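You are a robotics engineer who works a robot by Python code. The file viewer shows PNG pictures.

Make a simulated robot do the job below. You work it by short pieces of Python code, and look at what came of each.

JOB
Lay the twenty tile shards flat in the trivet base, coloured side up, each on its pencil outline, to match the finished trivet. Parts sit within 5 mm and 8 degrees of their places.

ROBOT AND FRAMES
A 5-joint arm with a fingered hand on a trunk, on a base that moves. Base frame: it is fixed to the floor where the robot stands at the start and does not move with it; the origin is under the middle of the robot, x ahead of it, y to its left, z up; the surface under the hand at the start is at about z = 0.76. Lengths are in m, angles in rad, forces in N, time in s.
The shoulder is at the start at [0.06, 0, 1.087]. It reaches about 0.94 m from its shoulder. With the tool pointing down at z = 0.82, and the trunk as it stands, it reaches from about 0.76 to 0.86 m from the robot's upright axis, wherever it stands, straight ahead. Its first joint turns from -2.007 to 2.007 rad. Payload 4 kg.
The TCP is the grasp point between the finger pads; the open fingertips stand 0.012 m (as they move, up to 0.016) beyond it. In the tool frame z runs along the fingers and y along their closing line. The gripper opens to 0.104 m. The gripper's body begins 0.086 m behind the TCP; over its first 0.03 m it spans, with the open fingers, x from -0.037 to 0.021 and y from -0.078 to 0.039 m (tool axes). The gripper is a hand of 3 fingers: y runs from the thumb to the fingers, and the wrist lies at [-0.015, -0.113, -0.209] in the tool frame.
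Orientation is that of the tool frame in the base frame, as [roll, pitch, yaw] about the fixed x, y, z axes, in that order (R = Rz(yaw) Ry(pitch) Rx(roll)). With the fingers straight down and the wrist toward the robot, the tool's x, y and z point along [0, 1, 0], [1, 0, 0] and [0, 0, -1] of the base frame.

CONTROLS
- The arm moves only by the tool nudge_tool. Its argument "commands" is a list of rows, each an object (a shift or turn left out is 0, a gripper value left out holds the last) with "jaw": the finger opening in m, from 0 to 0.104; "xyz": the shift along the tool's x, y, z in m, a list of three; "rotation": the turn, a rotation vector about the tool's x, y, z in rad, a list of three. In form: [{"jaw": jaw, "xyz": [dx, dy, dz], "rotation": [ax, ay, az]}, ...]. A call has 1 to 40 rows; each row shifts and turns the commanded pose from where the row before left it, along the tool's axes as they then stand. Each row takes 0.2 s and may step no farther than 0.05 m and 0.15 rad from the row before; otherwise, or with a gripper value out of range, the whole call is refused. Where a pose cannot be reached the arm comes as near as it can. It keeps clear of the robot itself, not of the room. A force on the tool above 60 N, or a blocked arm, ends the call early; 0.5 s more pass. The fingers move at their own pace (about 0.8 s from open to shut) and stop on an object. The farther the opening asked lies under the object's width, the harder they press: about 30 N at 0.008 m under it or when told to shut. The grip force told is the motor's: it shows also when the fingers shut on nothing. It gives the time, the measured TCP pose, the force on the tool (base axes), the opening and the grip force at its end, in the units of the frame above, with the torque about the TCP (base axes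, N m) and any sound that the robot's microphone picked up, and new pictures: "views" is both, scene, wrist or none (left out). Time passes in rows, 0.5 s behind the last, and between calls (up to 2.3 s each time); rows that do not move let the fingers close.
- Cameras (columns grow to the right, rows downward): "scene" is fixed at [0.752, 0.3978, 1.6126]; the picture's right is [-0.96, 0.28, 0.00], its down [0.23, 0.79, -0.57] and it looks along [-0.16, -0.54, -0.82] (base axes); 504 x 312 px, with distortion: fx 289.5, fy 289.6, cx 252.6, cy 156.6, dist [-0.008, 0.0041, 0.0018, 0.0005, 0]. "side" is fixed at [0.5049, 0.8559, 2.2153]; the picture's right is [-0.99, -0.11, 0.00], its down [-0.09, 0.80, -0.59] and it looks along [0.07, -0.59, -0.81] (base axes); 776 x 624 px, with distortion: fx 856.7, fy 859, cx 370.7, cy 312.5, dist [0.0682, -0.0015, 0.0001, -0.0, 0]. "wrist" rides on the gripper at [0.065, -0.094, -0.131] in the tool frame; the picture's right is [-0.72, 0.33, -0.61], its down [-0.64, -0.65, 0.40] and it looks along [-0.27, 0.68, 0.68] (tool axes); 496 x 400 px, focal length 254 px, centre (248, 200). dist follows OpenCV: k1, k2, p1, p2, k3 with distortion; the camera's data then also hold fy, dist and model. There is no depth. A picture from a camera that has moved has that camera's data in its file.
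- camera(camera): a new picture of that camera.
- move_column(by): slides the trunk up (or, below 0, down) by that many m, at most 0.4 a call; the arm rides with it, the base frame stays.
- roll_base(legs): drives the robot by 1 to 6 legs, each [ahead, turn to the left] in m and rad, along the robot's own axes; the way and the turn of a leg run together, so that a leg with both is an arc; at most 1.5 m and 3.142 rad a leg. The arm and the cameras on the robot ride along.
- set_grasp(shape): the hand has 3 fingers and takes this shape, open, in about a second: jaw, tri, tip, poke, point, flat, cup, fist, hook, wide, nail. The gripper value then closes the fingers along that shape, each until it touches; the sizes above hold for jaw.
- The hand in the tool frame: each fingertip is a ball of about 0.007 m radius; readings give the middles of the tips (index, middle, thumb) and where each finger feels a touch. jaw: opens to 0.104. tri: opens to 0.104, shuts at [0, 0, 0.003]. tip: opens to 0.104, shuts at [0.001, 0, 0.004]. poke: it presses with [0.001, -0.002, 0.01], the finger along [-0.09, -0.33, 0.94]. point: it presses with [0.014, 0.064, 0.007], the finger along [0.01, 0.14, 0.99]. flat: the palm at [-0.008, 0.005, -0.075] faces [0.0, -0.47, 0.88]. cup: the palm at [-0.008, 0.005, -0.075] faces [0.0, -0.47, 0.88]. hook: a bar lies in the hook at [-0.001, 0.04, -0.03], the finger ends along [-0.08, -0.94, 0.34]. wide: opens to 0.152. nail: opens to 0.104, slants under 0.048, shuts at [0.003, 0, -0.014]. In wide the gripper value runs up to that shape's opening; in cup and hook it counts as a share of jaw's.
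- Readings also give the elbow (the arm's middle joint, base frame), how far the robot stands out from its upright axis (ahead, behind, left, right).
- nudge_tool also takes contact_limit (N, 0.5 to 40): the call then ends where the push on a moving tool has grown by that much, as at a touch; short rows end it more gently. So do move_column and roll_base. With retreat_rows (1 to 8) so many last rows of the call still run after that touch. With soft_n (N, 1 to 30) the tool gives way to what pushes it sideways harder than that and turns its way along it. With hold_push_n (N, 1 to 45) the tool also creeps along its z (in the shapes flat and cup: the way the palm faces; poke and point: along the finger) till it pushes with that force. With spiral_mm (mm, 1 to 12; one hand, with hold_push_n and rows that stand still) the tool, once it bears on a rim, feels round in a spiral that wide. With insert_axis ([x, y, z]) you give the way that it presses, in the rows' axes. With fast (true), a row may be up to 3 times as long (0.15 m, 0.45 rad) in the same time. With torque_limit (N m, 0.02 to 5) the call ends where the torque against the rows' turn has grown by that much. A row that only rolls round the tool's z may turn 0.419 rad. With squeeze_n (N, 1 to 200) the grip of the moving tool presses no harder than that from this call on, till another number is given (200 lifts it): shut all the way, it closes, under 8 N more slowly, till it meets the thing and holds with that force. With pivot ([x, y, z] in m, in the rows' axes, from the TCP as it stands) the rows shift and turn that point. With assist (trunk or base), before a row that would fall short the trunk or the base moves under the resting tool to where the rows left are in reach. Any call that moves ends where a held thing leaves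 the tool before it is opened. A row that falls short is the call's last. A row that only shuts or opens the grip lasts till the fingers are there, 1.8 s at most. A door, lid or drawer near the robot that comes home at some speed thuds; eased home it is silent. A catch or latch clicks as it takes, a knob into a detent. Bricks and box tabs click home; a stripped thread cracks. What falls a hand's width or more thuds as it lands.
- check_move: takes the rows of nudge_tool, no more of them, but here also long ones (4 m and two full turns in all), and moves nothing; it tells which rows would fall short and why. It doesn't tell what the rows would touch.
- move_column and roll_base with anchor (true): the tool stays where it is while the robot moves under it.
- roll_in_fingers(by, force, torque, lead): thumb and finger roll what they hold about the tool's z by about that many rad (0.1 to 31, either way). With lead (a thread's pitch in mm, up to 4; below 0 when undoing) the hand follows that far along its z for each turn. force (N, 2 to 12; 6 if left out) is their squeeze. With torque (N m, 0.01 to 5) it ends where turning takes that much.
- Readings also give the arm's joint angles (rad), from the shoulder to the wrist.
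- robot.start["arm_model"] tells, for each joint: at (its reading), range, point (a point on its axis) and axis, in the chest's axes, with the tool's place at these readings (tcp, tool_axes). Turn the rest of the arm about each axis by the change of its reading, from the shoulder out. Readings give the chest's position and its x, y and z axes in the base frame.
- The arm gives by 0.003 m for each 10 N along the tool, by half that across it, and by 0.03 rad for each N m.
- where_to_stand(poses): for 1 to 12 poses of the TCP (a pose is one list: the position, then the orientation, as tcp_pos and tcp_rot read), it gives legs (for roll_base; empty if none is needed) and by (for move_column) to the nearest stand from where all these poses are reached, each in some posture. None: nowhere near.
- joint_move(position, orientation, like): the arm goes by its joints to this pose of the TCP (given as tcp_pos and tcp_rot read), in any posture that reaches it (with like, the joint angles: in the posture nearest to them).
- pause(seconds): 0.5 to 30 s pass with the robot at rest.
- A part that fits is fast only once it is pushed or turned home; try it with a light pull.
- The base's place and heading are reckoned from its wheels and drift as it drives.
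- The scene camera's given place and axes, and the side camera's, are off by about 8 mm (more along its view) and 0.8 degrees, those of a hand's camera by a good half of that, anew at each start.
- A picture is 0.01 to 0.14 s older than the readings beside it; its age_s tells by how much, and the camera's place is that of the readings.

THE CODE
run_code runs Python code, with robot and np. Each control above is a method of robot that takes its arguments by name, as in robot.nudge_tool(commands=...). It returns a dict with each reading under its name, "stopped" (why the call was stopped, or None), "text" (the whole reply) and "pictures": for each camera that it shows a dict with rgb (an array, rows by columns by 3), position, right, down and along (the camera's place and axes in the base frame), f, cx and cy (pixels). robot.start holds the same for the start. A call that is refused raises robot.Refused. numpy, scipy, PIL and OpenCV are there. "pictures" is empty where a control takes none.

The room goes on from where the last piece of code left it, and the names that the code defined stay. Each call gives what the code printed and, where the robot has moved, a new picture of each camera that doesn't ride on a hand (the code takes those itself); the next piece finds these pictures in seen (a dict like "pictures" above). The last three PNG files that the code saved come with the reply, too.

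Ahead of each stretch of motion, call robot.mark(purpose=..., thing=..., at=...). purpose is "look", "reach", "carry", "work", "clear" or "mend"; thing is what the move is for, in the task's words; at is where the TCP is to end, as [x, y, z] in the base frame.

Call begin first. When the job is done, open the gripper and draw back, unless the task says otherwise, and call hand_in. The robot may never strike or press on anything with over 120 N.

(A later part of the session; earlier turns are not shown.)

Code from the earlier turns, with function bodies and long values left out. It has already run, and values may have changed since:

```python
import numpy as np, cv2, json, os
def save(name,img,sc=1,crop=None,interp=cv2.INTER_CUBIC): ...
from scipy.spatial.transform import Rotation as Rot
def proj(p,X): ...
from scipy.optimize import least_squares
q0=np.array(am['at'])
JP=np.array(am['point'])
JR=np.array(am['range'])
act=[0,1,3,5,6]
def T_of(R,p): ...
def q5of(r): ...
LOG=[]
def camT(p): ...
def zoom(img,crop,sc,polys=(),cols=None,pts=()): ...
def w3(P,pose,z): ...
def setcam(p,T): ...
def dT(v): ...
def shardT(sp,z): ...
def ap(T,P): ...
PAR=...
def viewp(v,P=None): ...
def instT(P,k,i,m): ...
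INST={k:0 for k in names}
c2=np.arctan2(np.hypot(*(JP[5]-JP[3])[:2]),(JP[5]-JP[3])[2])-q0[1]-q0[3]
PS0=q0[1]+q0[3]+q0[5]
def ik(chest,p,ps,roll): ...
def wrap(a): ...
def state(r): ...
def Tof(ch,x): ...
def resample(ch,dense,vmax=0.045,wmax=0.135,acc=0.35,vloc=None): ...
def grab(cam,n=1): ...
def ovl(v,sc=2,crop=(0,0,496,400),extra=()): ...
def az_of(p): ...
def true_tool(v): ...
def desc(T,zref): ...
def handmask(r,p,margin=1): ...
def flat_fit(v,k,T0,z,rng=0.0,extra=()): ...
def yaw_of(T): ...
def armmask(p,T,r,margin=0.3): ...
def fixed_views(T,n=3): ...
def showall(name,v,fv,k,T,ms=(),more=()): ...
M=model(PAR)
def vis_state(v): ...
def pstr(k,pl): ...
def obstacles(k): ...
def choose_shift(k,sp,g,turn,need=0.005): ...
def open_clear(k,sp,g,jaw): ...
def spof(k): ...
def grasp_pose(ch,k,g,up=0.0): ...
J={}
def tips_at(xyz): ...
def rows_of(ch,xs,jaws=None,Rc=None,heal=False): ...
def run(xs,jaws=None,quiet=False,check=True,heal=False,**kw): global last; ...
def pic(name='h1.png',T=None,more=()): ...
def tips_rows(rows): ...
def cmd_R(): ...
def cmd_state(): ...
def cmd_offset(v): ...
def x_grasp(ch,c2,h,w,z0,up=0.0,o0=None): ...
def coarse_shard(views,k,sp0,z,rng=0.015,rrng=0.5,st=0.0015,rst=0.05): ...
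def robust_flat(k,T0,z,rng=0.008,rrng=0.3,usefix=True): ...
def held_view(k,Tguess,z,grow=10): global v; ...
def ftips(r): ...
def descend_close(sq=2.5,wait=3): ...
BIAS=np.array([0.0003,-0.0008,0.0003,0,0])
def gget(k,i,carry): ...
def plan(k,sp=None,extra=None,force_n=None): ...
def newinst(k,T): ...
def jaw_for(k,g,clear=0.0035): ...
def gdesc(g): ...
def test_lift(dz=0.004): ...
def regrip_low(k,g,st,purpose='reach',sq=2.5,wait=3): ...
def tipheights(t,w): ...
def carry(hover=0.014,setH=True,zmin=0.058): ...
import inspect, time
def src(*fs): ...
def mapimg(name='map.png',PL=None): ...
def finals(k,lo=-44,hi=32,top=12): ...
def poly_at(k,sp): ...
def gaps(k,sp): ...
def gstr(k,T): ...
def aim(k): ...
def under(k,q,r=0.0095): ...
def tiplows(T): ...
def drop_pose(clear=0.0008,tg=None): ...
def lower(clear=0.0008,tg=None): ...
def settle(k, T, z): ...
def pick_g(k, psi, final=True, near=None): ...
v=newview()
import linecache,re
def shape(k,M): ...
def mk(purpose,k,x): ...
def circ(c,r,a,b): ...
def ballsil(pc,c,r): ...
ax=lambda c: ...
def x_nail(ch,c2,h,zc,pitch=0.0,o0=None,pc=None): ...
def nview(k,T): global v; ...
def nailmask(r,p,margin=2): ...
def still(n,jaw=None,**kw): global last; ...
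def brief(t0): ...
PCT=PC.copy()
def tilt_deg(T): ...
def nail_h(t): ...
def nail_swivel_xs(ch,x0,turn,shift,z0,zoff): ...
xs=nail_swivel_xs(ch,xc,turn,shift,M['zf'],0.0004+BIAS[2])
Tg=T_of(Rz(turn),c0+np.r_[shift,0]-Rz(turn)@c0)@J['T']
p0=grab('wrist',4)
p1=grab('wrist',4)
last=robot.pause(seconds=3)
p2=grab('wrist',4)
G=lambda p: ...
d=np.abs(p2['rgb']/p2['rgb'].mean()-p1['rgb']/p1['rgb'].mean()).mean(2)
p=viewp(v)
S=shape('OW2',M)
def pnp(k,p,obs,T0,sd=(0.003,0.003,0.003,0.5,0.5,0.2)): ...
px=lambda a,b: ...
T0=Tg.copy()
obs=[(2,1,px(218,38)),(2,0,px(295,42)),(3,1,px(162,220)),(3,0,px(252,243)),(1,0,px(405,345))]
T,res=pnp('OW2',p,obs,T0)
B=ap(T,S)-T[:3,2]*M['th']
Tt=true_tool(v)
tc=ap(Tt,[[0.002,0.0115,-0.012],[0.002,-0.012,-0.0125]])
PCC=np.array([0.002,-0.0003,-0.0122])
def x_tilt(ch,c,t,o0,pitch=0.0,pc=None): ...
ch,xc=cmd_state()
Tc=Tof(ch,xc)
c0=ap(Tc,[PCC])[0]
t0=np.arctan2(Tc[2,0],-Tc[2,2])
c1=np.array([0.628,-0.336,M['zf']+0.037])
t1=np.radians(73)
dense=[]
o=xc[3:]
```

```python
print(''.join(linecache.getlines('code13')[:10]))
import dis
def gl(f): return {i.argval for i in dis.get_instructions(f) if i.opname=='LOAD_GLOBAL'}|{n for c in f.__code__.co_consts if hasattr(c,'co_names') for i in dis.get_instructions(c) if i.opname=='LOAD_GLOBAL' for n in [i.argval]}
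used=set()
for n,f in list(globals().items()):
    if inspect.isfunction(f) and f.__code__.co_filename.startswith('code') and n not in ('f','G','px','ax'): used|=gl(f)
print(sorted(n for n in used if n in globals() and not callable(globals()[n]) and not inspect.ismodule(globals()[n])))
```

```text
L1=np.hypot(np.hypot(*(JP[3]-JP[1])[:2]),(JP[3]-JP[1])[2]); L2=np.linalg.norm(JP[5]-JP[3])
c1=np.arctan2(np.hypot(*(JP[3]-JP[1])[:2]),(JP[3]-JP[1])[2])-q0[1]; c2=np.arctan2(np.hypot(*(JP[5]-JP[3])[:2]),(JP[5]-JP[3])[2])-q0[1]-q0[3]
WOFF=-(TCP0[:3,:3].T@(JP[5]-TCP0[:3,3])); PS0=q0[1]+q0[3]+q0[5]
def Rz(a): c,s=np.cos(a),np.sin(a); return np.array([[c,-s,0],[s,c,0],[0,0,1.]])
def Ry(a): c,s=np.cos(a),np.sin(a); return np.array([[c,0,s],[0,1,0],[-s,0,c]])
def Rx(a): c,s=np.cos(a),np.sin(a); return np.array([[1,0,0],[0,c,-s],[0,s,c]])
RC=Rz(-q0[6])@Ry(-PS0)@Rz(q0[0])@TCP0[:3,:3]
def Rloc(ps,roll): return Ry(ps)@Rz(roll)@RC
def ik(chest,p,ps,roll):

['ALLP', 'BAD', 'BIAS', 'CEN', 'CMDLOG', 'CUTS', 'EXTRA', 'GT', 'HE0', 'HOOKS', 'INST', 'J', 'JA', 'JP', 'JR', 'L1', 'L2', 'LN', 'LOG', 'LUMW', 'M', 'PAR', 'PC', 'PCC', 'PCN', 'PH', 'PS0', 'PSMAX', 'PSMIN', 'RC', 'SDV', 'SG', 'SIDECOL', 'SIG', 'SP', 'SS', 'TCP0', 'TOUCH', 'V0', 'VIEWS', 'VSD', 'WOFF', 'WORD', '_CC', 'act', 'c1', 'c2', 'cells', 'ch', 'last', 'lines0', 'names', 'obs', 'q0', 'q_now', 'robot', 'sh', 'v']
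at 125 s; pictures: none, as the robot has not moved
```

```python
c1=np.arctan2(np.hypot(*(JP[3]-JP[1])[:2]),(JP[3]-JP[1])[2])-q0[1]; print(c1,c2,q0)
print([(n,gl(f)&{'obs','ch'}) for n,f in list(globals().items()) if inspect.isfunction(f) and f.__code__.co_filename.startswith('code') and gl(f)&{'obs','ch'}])
ch,xm,e=state(last); print(ik(ch,xm[:3],xm[3],xm[4])[0],q5of(last),e)
def flip_plan(cE,tE):
    ch,xc=cmd_state(); Tc=Tof(ch,xc); cA=ap(Tc,[PCC])[0]; t0=np.arctan2(Tc[2,0],-Tc[2,2]); dense=[]; o=xc[3:]
    for u in np.linspace(0,1,61):
        t=t0+(tE-t0)*u; s=min(1,u*1.7); s=np.sin(s*np.pi/2); c=cA+(cE-cA)*np.array([u,u,s]); x=x_tilt(ch,c,t,o); o=x[3:]; dense.append(x)
    dense=np.array(dense); dense+=np.linspace(1,0,61)[:,None]*(xc-dense[0]); return resample(ch,dense,vmax=0.02,wmax=0.135,acc=0.3)
xs=flip_plan(np.array([0.628,-0.336,M['zf']+0.037]),np.radians(73)); print(len(xs))
Hh=np.linalg.inv(true_tool(v))@J['T']
box=np.array([[x,y,z] for x in (-0.037,0.021) for y in (-0.078,0.039) for z in (-0.086,-0.116)])
for x in xs[::2].tolist()+[xs[-1].tolist()]:
    q,T,ok=ik(ch,np.array(x[:3]),x[3],x[4]); Ts=T@Hh; B=np.r_[ap(Ts,S),ap(Ts,S)-Ts[:3,2]*M['th']]
    print(ok,q.round(2),'head %.0f'%np.degrees(np.arctan2(T[1,1],T[0,1])),'shard low %.0f'%((B[:,2].min()-M['zf'])*1e3),'nz %.2f'%Ts[2,2],'body low %.0f'%((ap(T,box)[:,2].min()-M['zf'])*1e3),'wrist',ap(T,[[-0.015,-0.113,-0.209]])[0].round(3))
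print(robot.check_move(commands=rows_of(ch,xs,None,cmd_R(),True))['text'][:600]); XS=xs
```

```text
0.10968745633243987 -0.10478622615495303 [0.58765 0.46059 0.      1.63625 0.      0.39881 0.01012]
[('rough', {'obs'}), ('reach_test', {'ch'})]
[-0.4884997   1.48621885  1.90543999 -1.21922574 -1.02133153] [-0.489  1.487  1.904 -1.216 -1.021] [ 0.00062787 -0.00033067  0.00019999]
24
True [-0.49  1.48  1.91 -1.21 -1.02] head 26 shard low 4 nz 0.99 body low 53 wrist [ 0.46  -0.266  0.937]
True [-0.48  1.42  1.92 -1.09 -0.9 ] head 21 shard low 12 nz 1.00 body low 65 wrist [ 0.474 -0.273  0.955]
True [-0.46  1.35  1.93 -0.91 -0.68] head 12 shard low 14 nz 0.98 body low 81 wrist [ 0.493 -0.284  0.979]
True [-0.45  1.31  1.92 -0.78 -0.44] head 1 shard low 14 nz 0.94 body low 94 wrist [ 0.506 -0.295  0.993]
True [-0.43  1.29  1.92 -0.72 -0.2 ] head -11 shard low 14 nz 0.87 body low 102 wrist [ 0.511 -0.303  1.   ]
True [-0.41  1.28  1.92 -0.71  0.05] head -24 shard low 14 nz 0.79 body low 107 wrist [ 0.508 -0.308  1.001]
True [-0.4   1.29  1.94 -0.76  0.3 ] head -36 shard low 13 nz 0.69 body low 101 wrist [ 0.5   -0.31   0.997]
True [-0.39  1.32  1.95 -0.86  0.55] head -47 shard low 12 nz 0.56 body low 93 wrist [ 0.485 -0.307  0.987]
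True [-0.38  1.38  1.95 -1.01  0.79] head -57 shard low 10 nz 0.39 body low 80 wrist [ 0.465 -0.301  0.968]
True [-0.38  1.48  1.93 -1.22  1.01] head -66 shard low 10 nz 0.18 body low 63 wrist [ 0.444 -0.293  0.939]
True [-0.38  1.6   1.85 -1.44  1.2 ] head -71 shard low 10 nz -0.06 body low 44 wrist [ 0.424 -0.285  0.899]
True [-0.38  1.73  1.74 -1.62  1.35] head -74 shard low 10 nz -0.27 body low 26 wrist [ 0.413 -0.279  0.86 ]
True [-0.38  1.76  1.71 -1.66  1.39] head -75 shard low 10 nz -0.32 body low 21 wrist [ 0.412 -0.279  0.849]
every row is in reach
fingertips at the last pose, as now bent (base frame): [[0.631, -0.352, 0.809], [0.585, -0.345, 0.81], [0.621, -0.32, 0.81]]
at 125 s; pictures: scene, side
```

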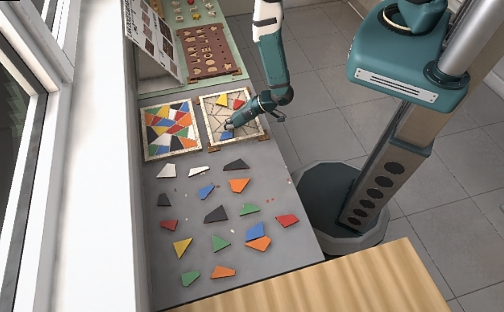

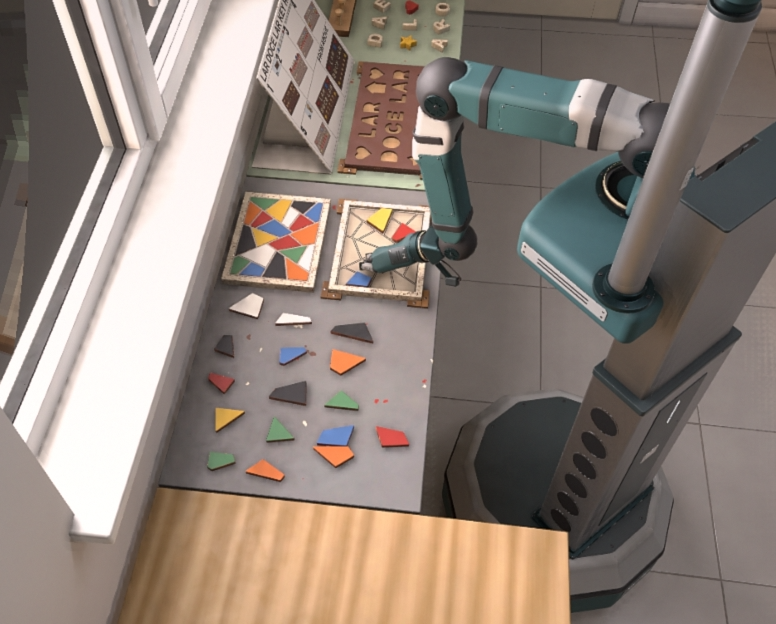

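```python
xs=flip_plan(np.array([0.630,-0.336,M['zf']+0.035]),np.radians(70)); mk('mend','OW2',xs[-1]); run(xs,heal=True); print(last['fingertips'])
nview('OW2',Tof(ch,xs[-1])@Hh); print(v['q']); J['T']=true_tool(v)@Hh; J['ms']=[]; fv=pic(); save('a.png',ovl(v,2))
```

```text
n22 4.8s cmdoff [ 0. -0.  0.] err [-0.2  1.2  1.1 -3.  -1.8] F [-0.7, 0.0, -0.4] w 19.5 grip 3.8
   >> touch: [[0.0028, 0.0105, -0.0143], -, [0.002, -0.012, -0.0143]]
[[0.0025, 0.0159, -0.0143], [-0.0088, -0.0028, -0.0556], [0.0034, -0.0175, -0.0156]]
n35 mad 0.24 corr [-1.7  1.4 -0.1  2.1  3.7 -5. ] sd 0.12
at 130 s; pictures: scene, side, h1.png, a.png
```

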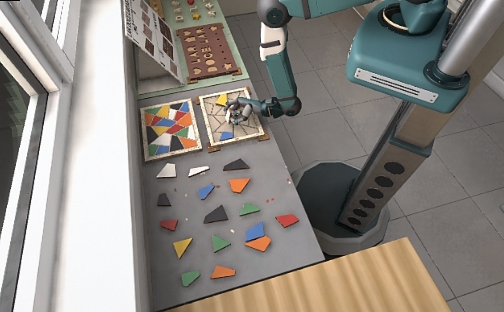

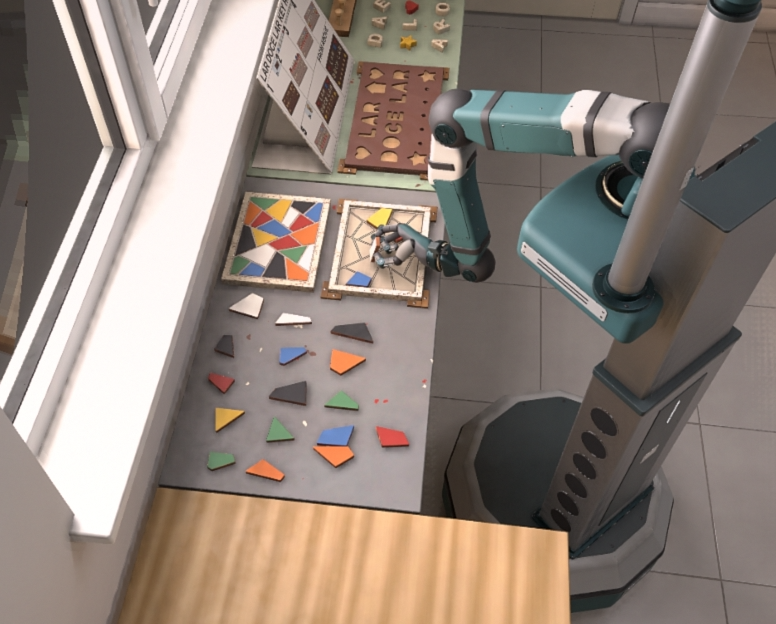

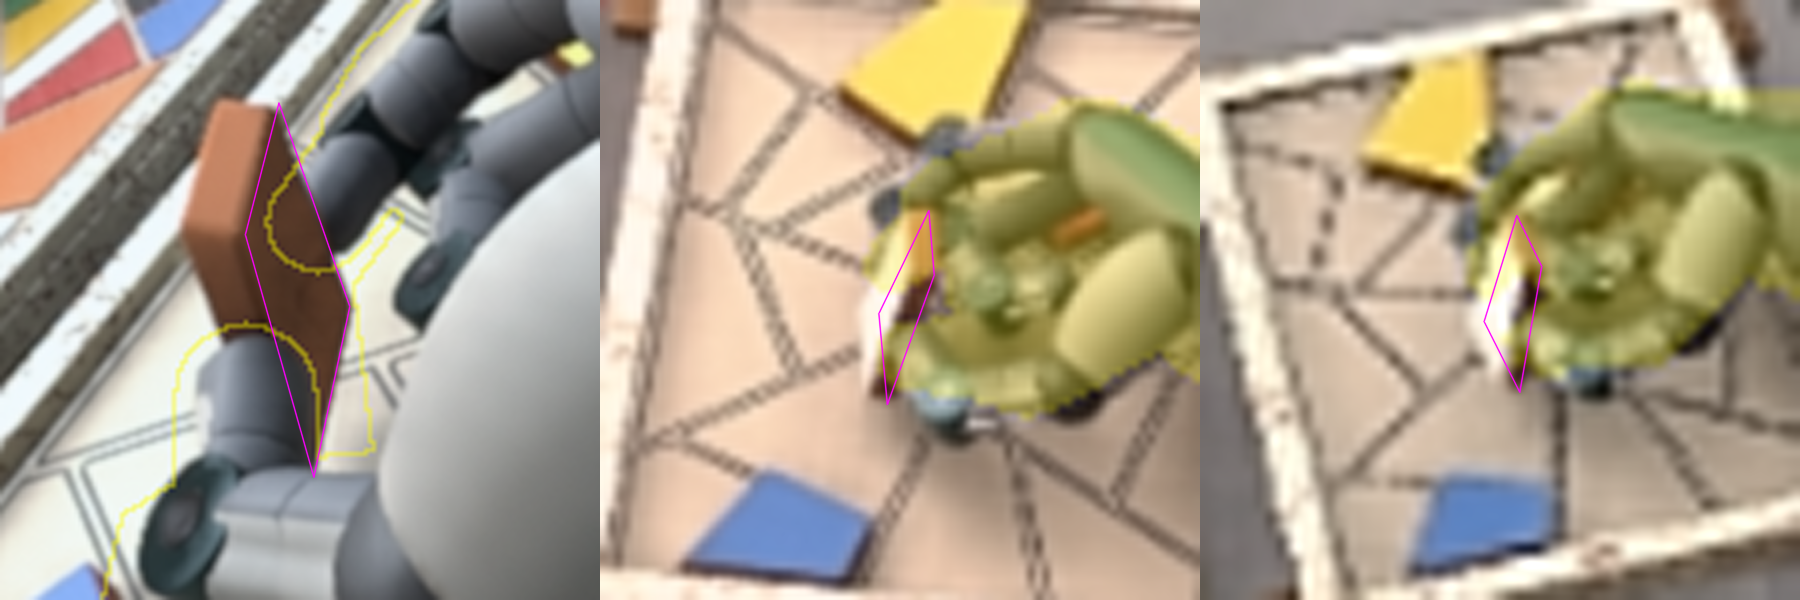

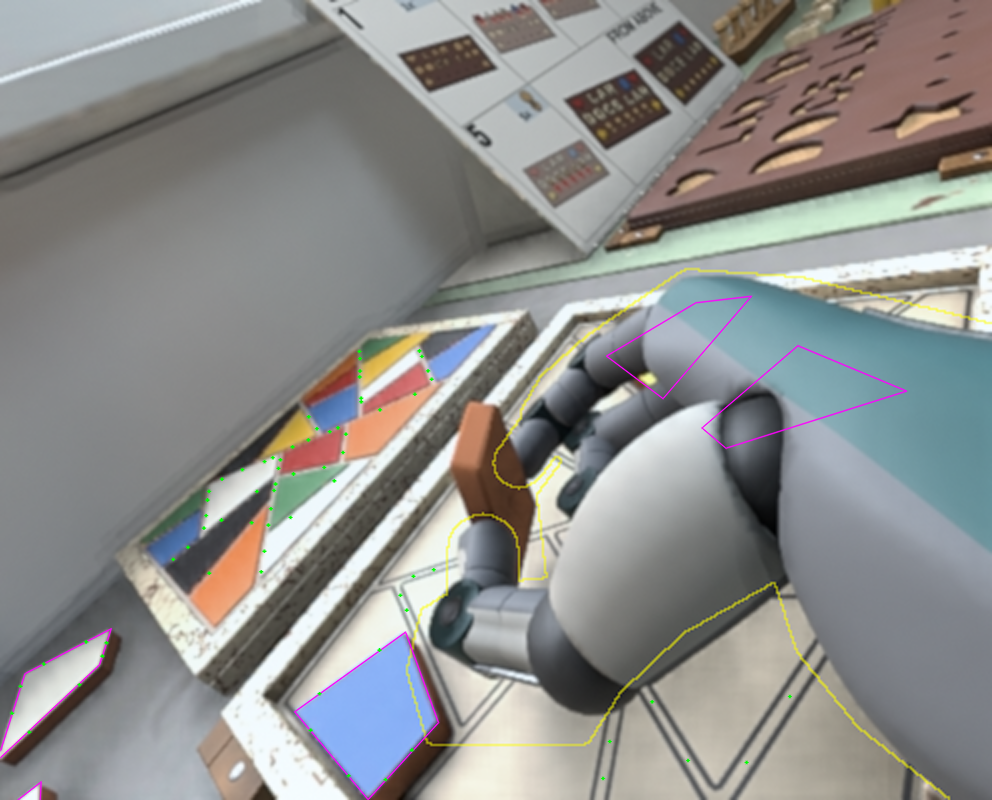

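```python
def lean_plan(Tsh,k,dth,dt,press=0.0007):
    ch,xc=cmd_state(); xv=vis_state(v)[1]; Tt=true_tool(v); S=shape(k,M); B=np.r_[ap(Tsh,S),ap(Tsh,S)-Tsh[:3,2]*M['th']]; lo=B[B[:,2].argmin()]; c=ap(Tt,[PCC])[0]; y=Tt[:3,1]
    t0=np.arctan2(Tt[2,0],-Tt[2,2]); print('low corner',(lo*1e3).round(1),'over floor %.1f'%((lo[2]-M['zf'])*1e3),'arm',((c-lo)*1e3).round(1))
    sg=1 if (Rot.from_rotvec(y*0.1).as_matrix()@Tt[:3,0])[2]>Tt[2,0] else -1; lo2=np.r_[lo[:2],M['zf']-press]; b=xc-x_tilt(ch,c,t0,xv[3:]); o=xv[3:]; out=[xc]
    out.append(x_tilt(ch,(lo2+lo)/2+c-lo,t0,o)+b)
    for u in np.linspace(0,1,7):
        x=x_tilt(ch,lo2+Rot.from_rotvec(sg*y*dth*u).as_matrix()@(c-lo),t0+dt*u,o); o=x[3:]; out.append(x+b)
    return np.array(out)
xs=lean_plan(J['T'],'OW2',np.radians(28),np.radians(-5)); print(((xs-xs[0])*1e3).round(1)); print([round((ap(Tof(ch,x),box)[:,2].min()-M['zf'])*1e3) for x in xs])
mk('mend','OW2',xs[-1]); run(xs,contact_limit=5)
nview('OW2',Tof(ch,xs[-1])@Hh); print(v['q']); J['T']=true_tool(v)@Hh; J['ms']=[]; fv=pic()
```

```text
low corner [ 632.  -322.2  779.5] over floor 8.4 arm [ -0.8 -11.9  27.1]
[[  0.    0.    0.    0.    0. ]
 [ -0.    0.   -4.5  -0.   -0. ]
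 [ -0.    0.   -9.1  -0.   -0. ]
 [ -2.2  -0.6  -9.7  11.3  -9.5]
 [ -4.3  -1.3 -10.4  22.6 -19.1]
 [ -6.4  -1.9 -11.3  33.9 -28.7]
 [ -8.5  -2.5 -12.4  45.1 -38.4]
 [-10.4  -3.  -13.7  56.4 -48.2]
 [-12.3  -3.6 -15.1  67.6 -58.1]]
[24, 19, 14, 15, 16, 16, 17, 17, 17]
  n8 1.9s cmdoff [-1. -0.  0.] err [-0.2 -1.   0.2 -0.2  2.3] F [-1.2, -0.9, 2.6] w 18.7 grip 4.4
   >> touch: [[0.0014, 0.0111, -0.0121], -, [0.0007, -0.0119, -0.0094]]
n37 mad 0.26 corr [-0.8  0.  -0.4 -1.4  4.6 -1.9] sd 0.12
at 132 s; pictures: scene, side, h1.png
```

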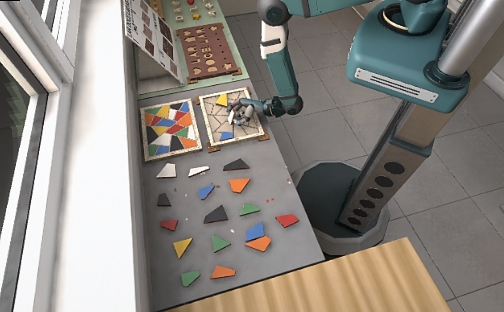

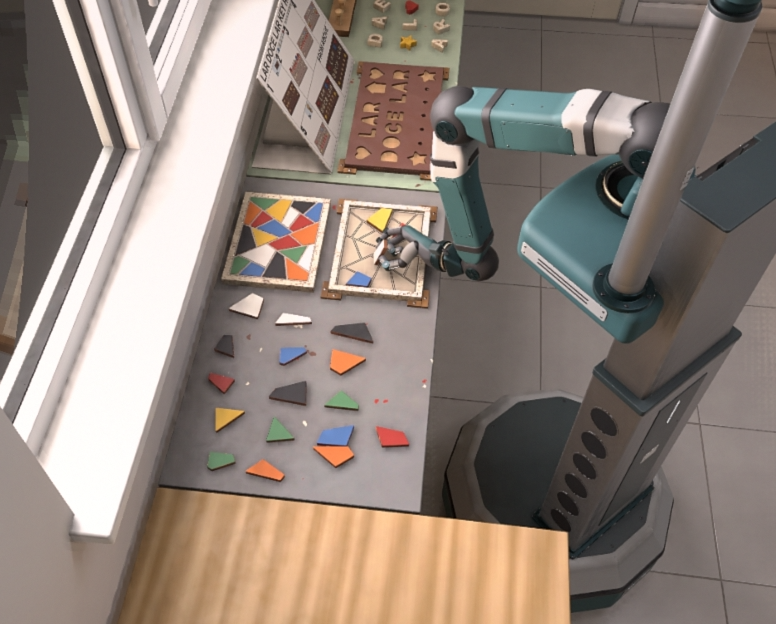

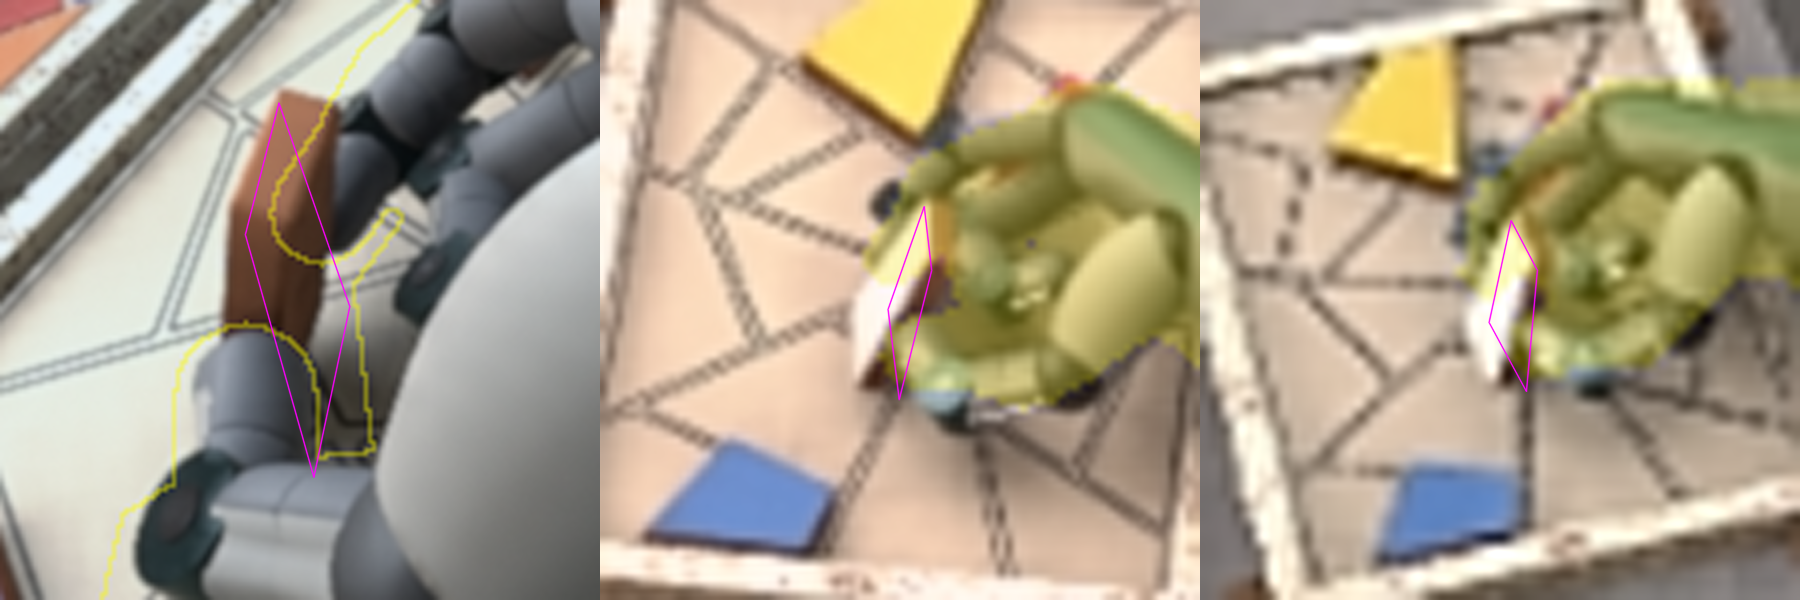

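```python
ch,xc=cmd_state(); Tc=Tof(ch,xc); back=-Tc[:3,2]; d=np.r_[back*0.012+[0,0,0.004],0,0]
xs=np.array([xc,xc,xc+0.4*d,xc+d]); mk('mend','OW2',xs[-1]); run(xs,[None,0.042,None,None],squeeze_n=200); print(last['fingertips'])
nview('OW2',shardT([0.605,-0.34,0],M['zf']+M['th'])); print(v['q']); fv=fixed_views(true_tool(v)); k='W2'
sp=coarse_shard([(viewp(v),v['mask'],0.85)]+fv,k,np.array([0.605,-0.338,np.radians(120)]),M['zf']+M['th'],rng=0.02,rrng=1.0,st=0.002,rst=0.07); print(sp)
T,sd,ms=flat_fit(v,k,shardT(sp,0),M['zf']+M['th'],extra=fv); print(desc(T,M['zf']),sd.round(4),[e['res'].round(1) for e in ms]); showall('a.png',v,fv,k,T,ms); TW=T
```

```text
n3 1.8s cmdoff [-1. -0.  0.] err [ 0.1 -1.   0.6 -0.3 -0.5] F [-0.5, 0.2, -0.2] w 42.3 grip 0.0
[[0.0017, 0.0281, -0.0143], [-0.0091, -0.0031, -0.0468], [0.0008, -0.0283, -0.0153]]
n41 mad 0.25 corr [-1.1  1.4 -0.   0.   1.9 -2. ] sd 0.17
[ 0.619     -0.342      2.6343951]
xy [ 618.6 -341.7] top 8.0 yaw 148.7 tilt(-0.0,0.0) [0.0001 0.0001 0.     0.0001 0.0001 0.0079] [array([0.1, 0.3]), array([0.5, 0. ]), array([ 0.3, -0. ]), array([-0.1, -0.2]), array([-0.3, -0.2]), array([0.5, 0.5]), array([-0.1, -0.1])]
at 134 s; pictures: scene, side, a.png
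```

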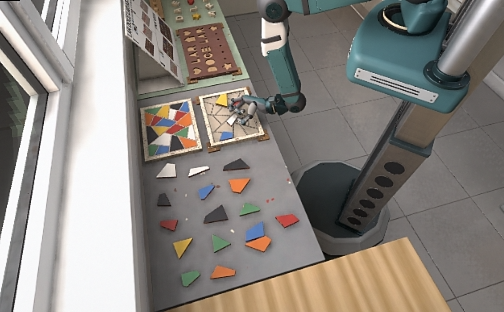

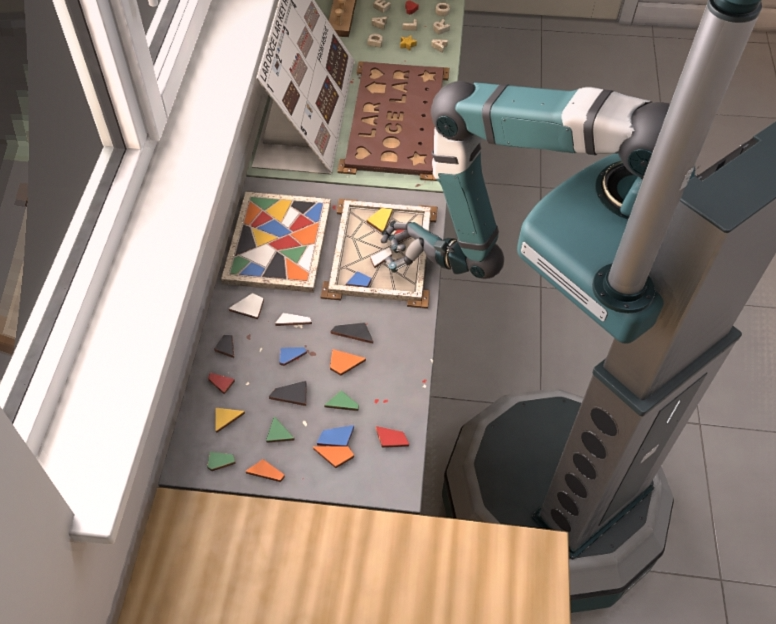

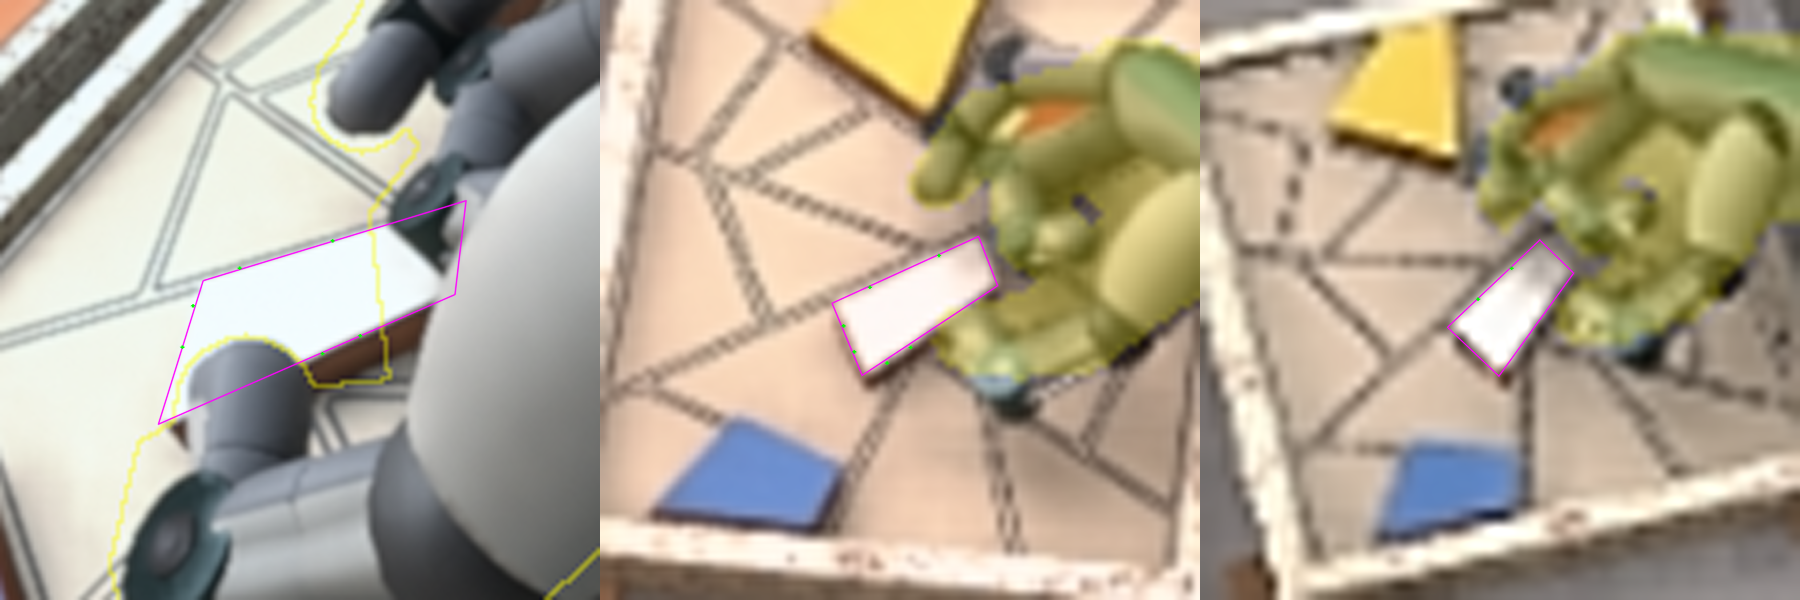

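```python
Tt=true_tool(v); ps=grab('side',12); ps=setcam(ps,camT(ps)@dT(PAR['side'])); pcs=grab('scene',12); pcs=setcam(pcs,camT(pcs)@dT(PAR['scene'])); pw=viewp(v)
def toolplane(p,Tt,x=0.002,sc=5000):
    ys=np.arange(-0.085,0.085,1/sc); zs=np.arange(-0.10,0.015,1/sc); X=np.stack([np.full((len(zs),len(ys)),x),np.repeat(ys[None],len(zs),0),np.repeat(zs[:,None],len(ys),1)],-1)
    uv=proj(p,X@Tt[:3,:3].T+Tt[:3,3]).astype(np.float32); im=np.clip(cv2.remap(p['rgb'].astype(np.float32),uv[...,0],uv[...,1],cv2.INTER_CUBIC),0,255); im=((im/255)**0.7*255).astype(np.uint8)
    for a in np.arange(-0.08,0.081,0.01):
        for b in np.arange(-0.09,0.011,0.01): cv2.circle(im,(int((a+0.085)*sc),int((b+0.10)*sc)),3 if abs(a)<1e-6 or abs(b)<1e-6 else 1,(255,0,255),-1)
    for f_ in np.array(last['fingertips'])[[0,2]]: cv2.circle(im,(int((f_[1]+0.085)*sc),int((f_[2]+0.10)*sc)),int(0.0062*sc),(0,255,0),1)
    return im
save('a.png',np.vstack([np.hstack([toolplane(ps,Tt),toolplane(pcs,Tt)]),np.hstack([toolplane(pw,Tt)]*2)]))
```

```text
at 134 s; pictures: a.png
```

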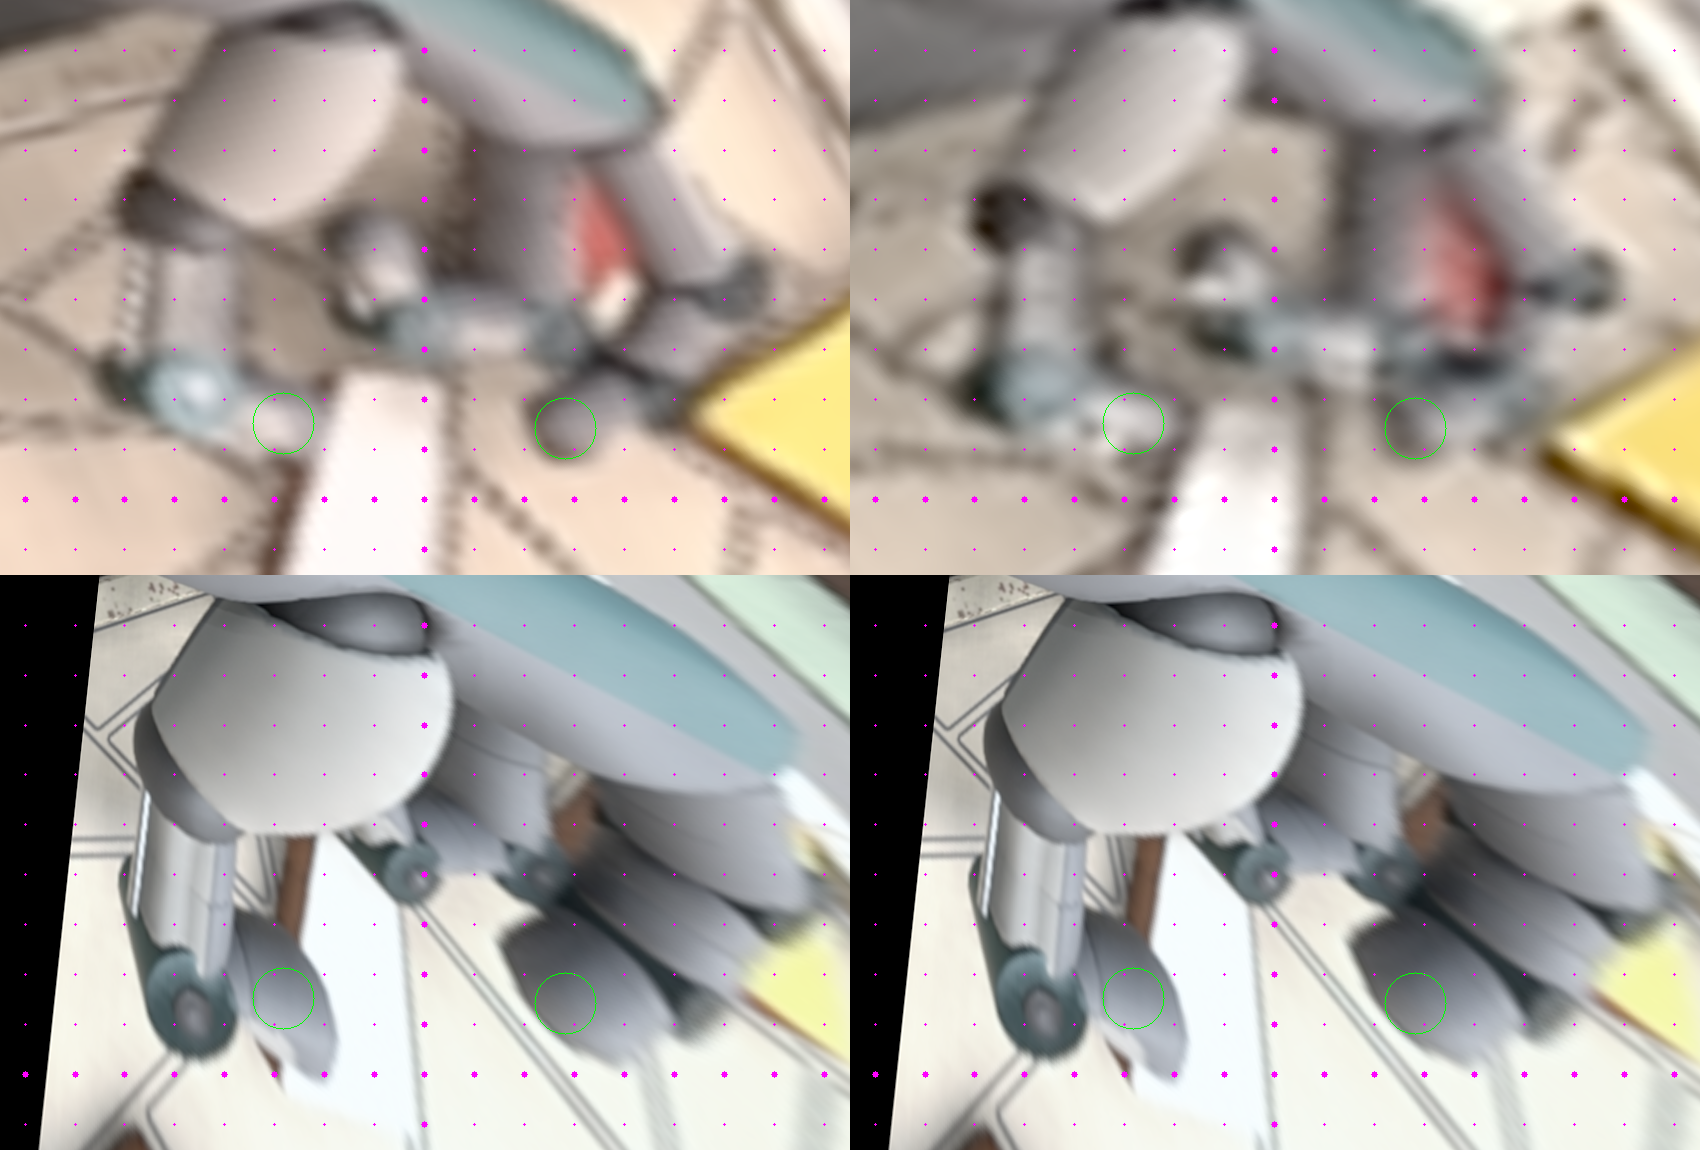

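```python
x_grasp_tip=x_grasp; ftips_tip=ftips; handmask_tip=handmask; tipheights_tip=tipheights; obstacles_table=obstacles
GS='nail'; PCN=np.array([0.0018,-0.0005,-0.0135]); BALLN=np.array([0.0018,-0.0005,-0.015]); PC=PCN
def x_grasp(ch,c2,h,w,z0,up=0.0,o0=None):
    if GS=='tip': return x_grasp_tip(ch,c2,h,w,z0,up,o0)
    def f(x):
        T=ik(ch,x[:3],x[3],x[4])[1]; R=T[:3,:3]; y=R[:,1]
        return np.r_[(T[:2,3]+(R@PCN)[:2]-c2)*10,wrap(np.arctan2(y[1],y[0])-h),(T[2,3]+R[2]@BALLN-z0-nail_h(np.arcsin(R[2,0]))-0.0006-up)*10,y[2]-0.004]
    psi=wrap(h-az_of(c2)); g0=[PS0-0.5*psi*psi,-1.2*psi] if o0 is None else o0
    o=least_squares(f,np.r_[c2,z0-0.008+up,g0],xtol=1e-10); assert np.abs(o.fun).max()<1e-3,('no pose',np.degrees(psi),o.fun)
    return o.x
def ftips(r):
    if r['shape']=='tip': return ftips_tip(r)
    ft=np.array(r['fingertips']); w=r['gripper_width']
    if w>0.047: return ft
    d=w+0.0145; mid=0.3*(-0.0005)+0.35*(ft[0,1]+ft[2,1]); return np.array([[0.002,mid+d/2,-0.0146],ft[1],[0.002,mid-d/2,-0.0152]])
def handmask(r,p,margin=1): return handmask_tip(r,p,margin) if r['shape']=='tip' else nailmask(r,p,margin)
def tipheights(t,w): return tipheights_tip(t,w) if GS=='tip' else (nail_h(t)+0.0005,nail_h(t)+0.0008)
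def plan_shape(name):
    global GS,PC
    GS=name; PC=PCT if name=='tip' else PCN
def set_shape(name):
    global last
    plan_shape(name); t0=last['time_s']; last=robot.set_grasp(shape=name); LOG.append(([cmd_state()[1]],last)); print('  shape',name,'%.1fs'%(last['time_s']-t0),'w %.0f'%(last['gripper_width']*1e3),last['stopped'])
INBASE=False; ZT=M['zt']
def obstacles(k):
    if not INBASE: return obstacles_table(k)
    ob=[poly_at(j,spof(j)) for j,i in INST.items() if i>=100 and j!=k]; a,b=PAR['hw']+0.0014
    for q in ([[a+.02,.14],[a,.14],[a,-.14],[a+.02,-.14]],[[-a,.14],[-a-.02,.14],[-a-.02,-.14],[-a,-.14]],[[.11,b+.02],[-.11,b+.02],[-.11,b],[.11,b]],[[.11,-b],[-.11,-b],[-.11,-b-.02],[.11,-b-.02]]): ob.append(w3(np.array(q),M['base'],0)[:,:2])
    return ob
def in_base(on):
    global INBASE
    INBASE=on; M['zt']=M['zf'] if on else ZT
print(last['shape']); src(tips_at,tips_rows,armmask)
in_base(True); newinst('W2',TW); print(INST['W2'])
for pl in plan('W2')[:4]: print(pstr('W2',pl))
for ps_ in (44,42,40):
    i,g,ps=pick_g('W2',ps_,False); print(i,ps,gdesc(g),choose_shift('W2',spof('W2'),g,np.radians(-90)),open_clear('W2',spof('W2'),g,g['w']+0.006))
```

```text
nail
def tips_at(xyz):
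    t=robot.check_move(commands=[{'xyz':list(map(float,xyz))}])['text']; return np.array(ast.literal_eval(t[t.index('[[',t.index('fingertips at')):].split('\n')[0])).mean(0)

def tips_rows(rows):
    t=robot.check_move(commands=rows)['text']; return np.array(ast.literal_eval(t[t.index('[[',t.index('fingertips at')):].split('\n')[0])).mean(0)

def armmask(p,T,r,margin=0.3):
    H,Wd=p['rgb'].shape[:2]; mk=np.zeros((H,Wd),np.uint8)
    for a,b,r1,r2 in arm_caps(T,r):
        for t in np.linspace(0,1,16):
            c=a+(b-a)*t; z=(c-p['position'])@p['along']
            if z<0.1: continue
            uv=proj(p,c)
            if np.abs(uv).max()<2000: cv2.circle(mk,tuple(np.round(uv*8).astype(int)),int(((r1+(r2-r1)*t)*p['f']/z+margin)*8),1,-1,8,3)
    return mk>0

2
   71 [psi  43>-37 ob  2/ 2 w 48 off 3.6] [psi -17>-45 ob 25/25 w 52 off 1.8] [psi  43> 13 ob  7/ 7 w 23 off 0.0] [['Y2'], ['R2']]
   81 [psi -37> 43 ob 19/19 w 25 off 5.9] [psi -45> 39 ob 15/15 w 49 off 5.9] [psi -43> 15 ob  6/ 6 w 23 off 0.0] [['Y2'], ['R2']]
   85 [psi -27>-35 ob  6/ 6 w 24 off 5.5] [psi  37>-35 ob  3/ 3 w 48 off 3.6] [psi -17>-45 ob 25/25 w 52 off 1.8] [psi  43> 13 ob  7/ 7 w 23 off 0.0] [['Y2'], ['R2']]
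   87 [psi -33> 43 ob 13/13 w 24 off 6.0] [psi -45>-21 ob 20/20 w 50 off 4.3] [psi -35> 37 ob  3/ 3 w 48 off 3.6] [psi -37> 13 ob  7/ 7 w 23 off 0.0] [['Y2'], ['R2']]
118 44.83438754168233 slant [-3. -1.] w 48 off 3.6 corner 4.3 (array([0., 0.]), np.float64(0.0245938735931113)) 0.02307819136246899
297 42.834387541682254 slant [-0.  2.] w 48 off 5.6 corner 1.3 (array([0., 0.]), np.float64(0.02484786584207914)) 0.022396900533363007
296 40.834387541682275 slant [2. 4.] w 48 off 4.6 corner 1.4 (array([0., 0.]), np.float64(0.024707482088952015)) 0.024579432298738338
at 134 s; pictures: none, as the robot has not moved
```

```python
k='W2'; g=gget(k,118,False); st=dict(i=118,a=0,b=-92,final=False); plan_shape('tip')
ch,x0=cmd_state(); xg=grasp_pose(ch,k,g)+BIAS; x1=xg+[0,0,0.016,0,0]
def swing(ch,x0,x1,up,pc=None):
    pc=np.array([0,0,0.0]) if pc is None else pc
    Ta,Tb=Tof(ch,x0),Tof(ch,x1); ca,cb=ap(Ta,[pc])[0],ap(Tb,[pc])[0]; ta,tb=[np.arctan2(T[2,0],-T[2,2]) for T in (Ta,Tb)]; dense=[]; o=x0[3:]
    for u in np.linspace(0,1,41):
        x=x_tilt(ch,ca+(cb-ca)*u+[0,0,up*np.sin(np.pi*u)**0.7],ta+(tb-ta)*u,o,pc=pc); o=x[3:]; dense.append(x)
    dense=np.array(dense); u=np.linspace(0,1,41)[:,None]; dense+=(1-u)*(x0-dense[0])+u*(x1-dense[-1]); return resample(ch,dense,vmax=0.02,wmax=0.14,acc=0.5)
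xs=swing(ch,x0,x1,0.008); print(len(xs),[round((ap(Tof(ch,x),np.r_[box,[[-0.015,0.01,-0.03]]])[:,2].min()-M['zf'])*1e3) for x in xs])
plan_shape('nail'); mk('mend',k,xg); run(xs,heal=True); set_shape('tip')
jaw=g['w']+0.006; ch,x0=cmd_state(); x2=xg+[0,0,0.012,0,0]; run(np.array([x0,(x0+x2)/2,x2]),[None,jaw,None],squeeze_n=200)
J.clear(); J.update(k=k,st=st,g=g,jaw=jaw)
def refit(k):
    global v
    T0=instT(PAR,k,INST[k],M); held_view(k,T0,M['zt'],6); T,sd,ms,fv=robust_flat(k,T0,M['zt'],0.005,0.14)
    print(v['q'],'cmd-seen',(cmd_offset(v)*1e3).round(1),'shard moved',((np.r_[T[:2,3],yaw_of(T)]-spof(k))*[1e3,1e3,57.3]).round(1),[e['res'].round(1) for e in ms]); PAR['s:%s:%d'%(k,INST[k])]=np.r_[T[:2,3],yaw_of(T)]; J['T']=T; J['ms']=ms
refit(k); fv=pic()
```

```text
21 [22, 26, 33, 39, 44, 48, 52, 55, 57, 59, 61, 63, 64, 64, 65, 65, 65, 65, 63, 61, 59]
  n20 4.6s cmdoff [-0. -0.  0.] err [-1.6 -0.7  0.4  0.4 -5.4] F [0.0, -0.7, -0.1] w 42.3 grip 0.1
  shape tip 0.9s w 92 None
  n2 2.1s cmdoff [-1.  0. -0.] err [-0.6 -0.6  0.2  1.3 -0.8] F [0.4, -0.2, -0.8] w 48.2 grip 0.0
n34 mad 0.37 corr [ 0.   1.8  0.5 -0.5 -1.  -1.6] sd 0.06 cmd-seen [ 1.2  1.6  0.4 -3.3  6.3] shard moved [ 0.1 -0.2  1.7] [array([-0.1,  0.1]), array([0.9, 0.5]), array([0., 0.])]
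at 142 s; pictures: scene, side, h1.png
```

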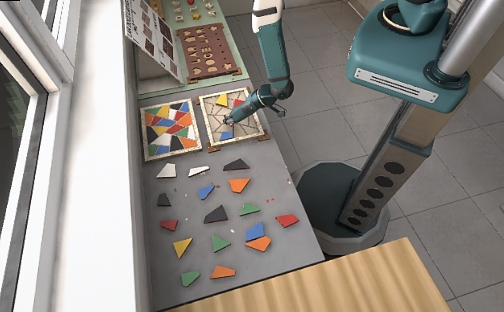

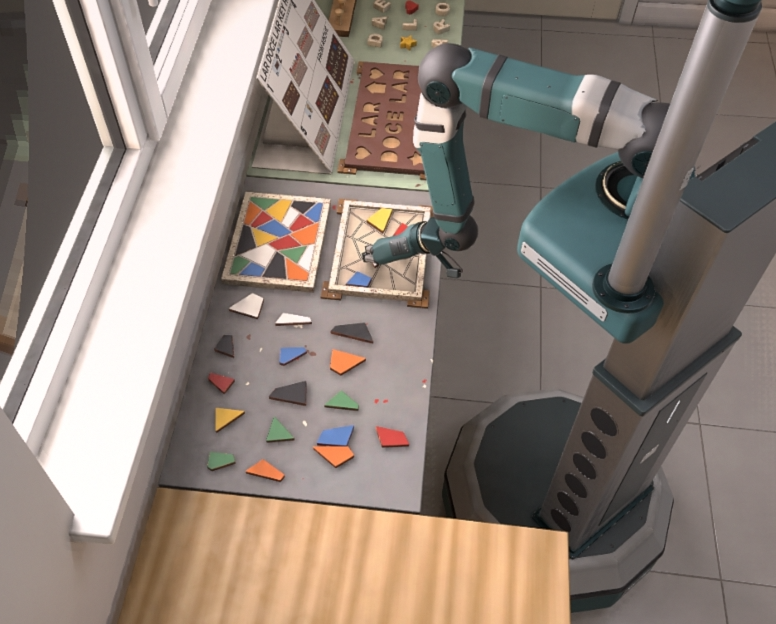

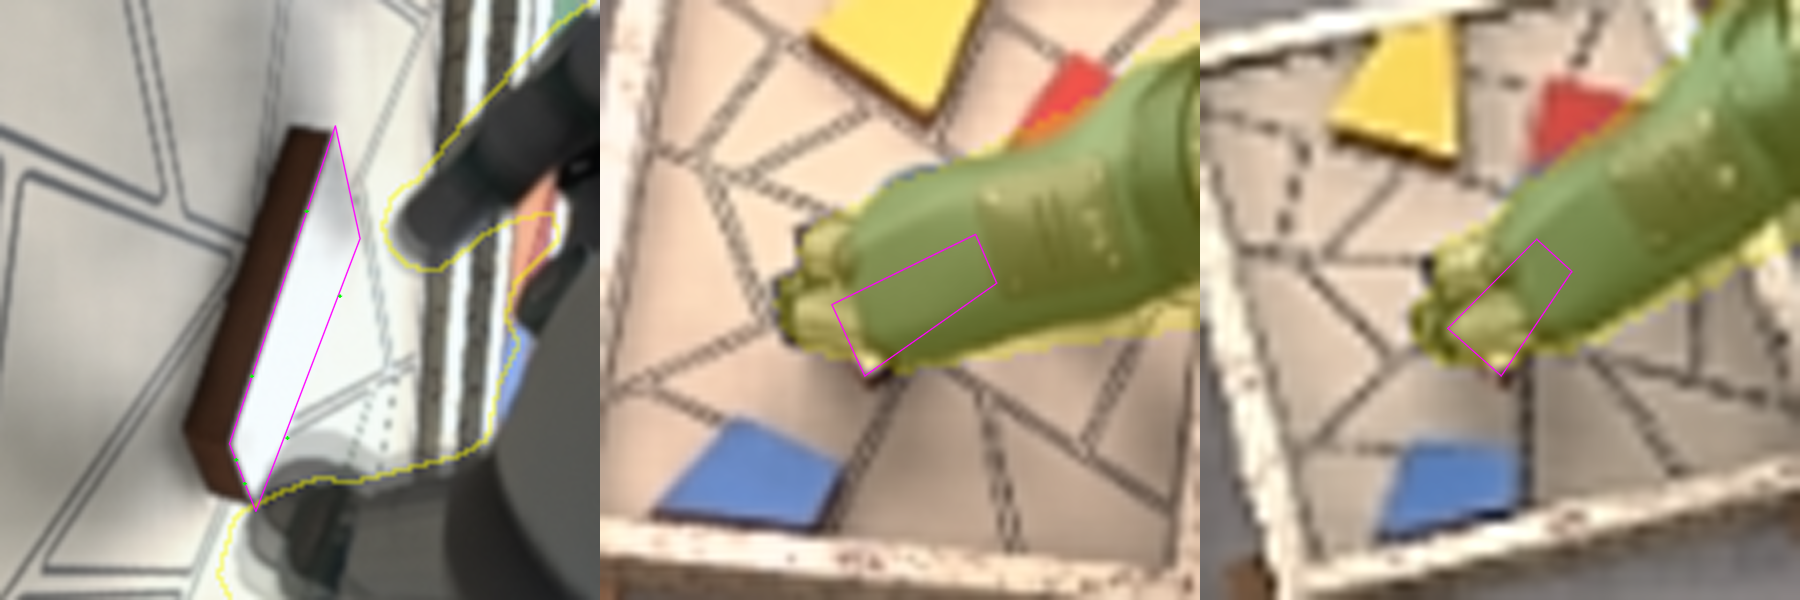

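```python
PAR['s:W2:%d'%INST['W2']][2]=np.radians(149.2)
descend_close(); fv=pic()
```

```text
n10 3.1s cmdoff [-0.  0. -0.] err [-1.  -0.5  1.6  1.2  4.4] F [1.0, 0.1, 3.1] w 43.1 grip 1.9
   >> mean force: [-0.2, 0.27, 1.09]
   >> touch: [[0.0012, 0.027, 0.0073], -, [0.0009, -0.0246, 0.0052]]
   >> a touch in row 7; it went on from row 8
n26 mad 0.42 corr [ 0.6  0.1  0.8  0.5 -1.1 -0.1] sd 0.08 cmd-plan [-0.3 -0.4 -1.6  2.4  4. ] cmd-seen [ 0.5  1.5  0.3 -2.3  4.2] balls [6.3 7.6]
was xy [ 618.7 -341.9] top 8.0 yaw 149.2 tilt(0.0,0.0)
now xy [ 626.3 -334.5] top 8.0 yaw 150.7 tilt(0.0,0.0) [array([ 0., -0.])] slant [-6. -2.] off -7.5 w 48.1 V
at 145 s; pictures: scene, side, h1.png
```

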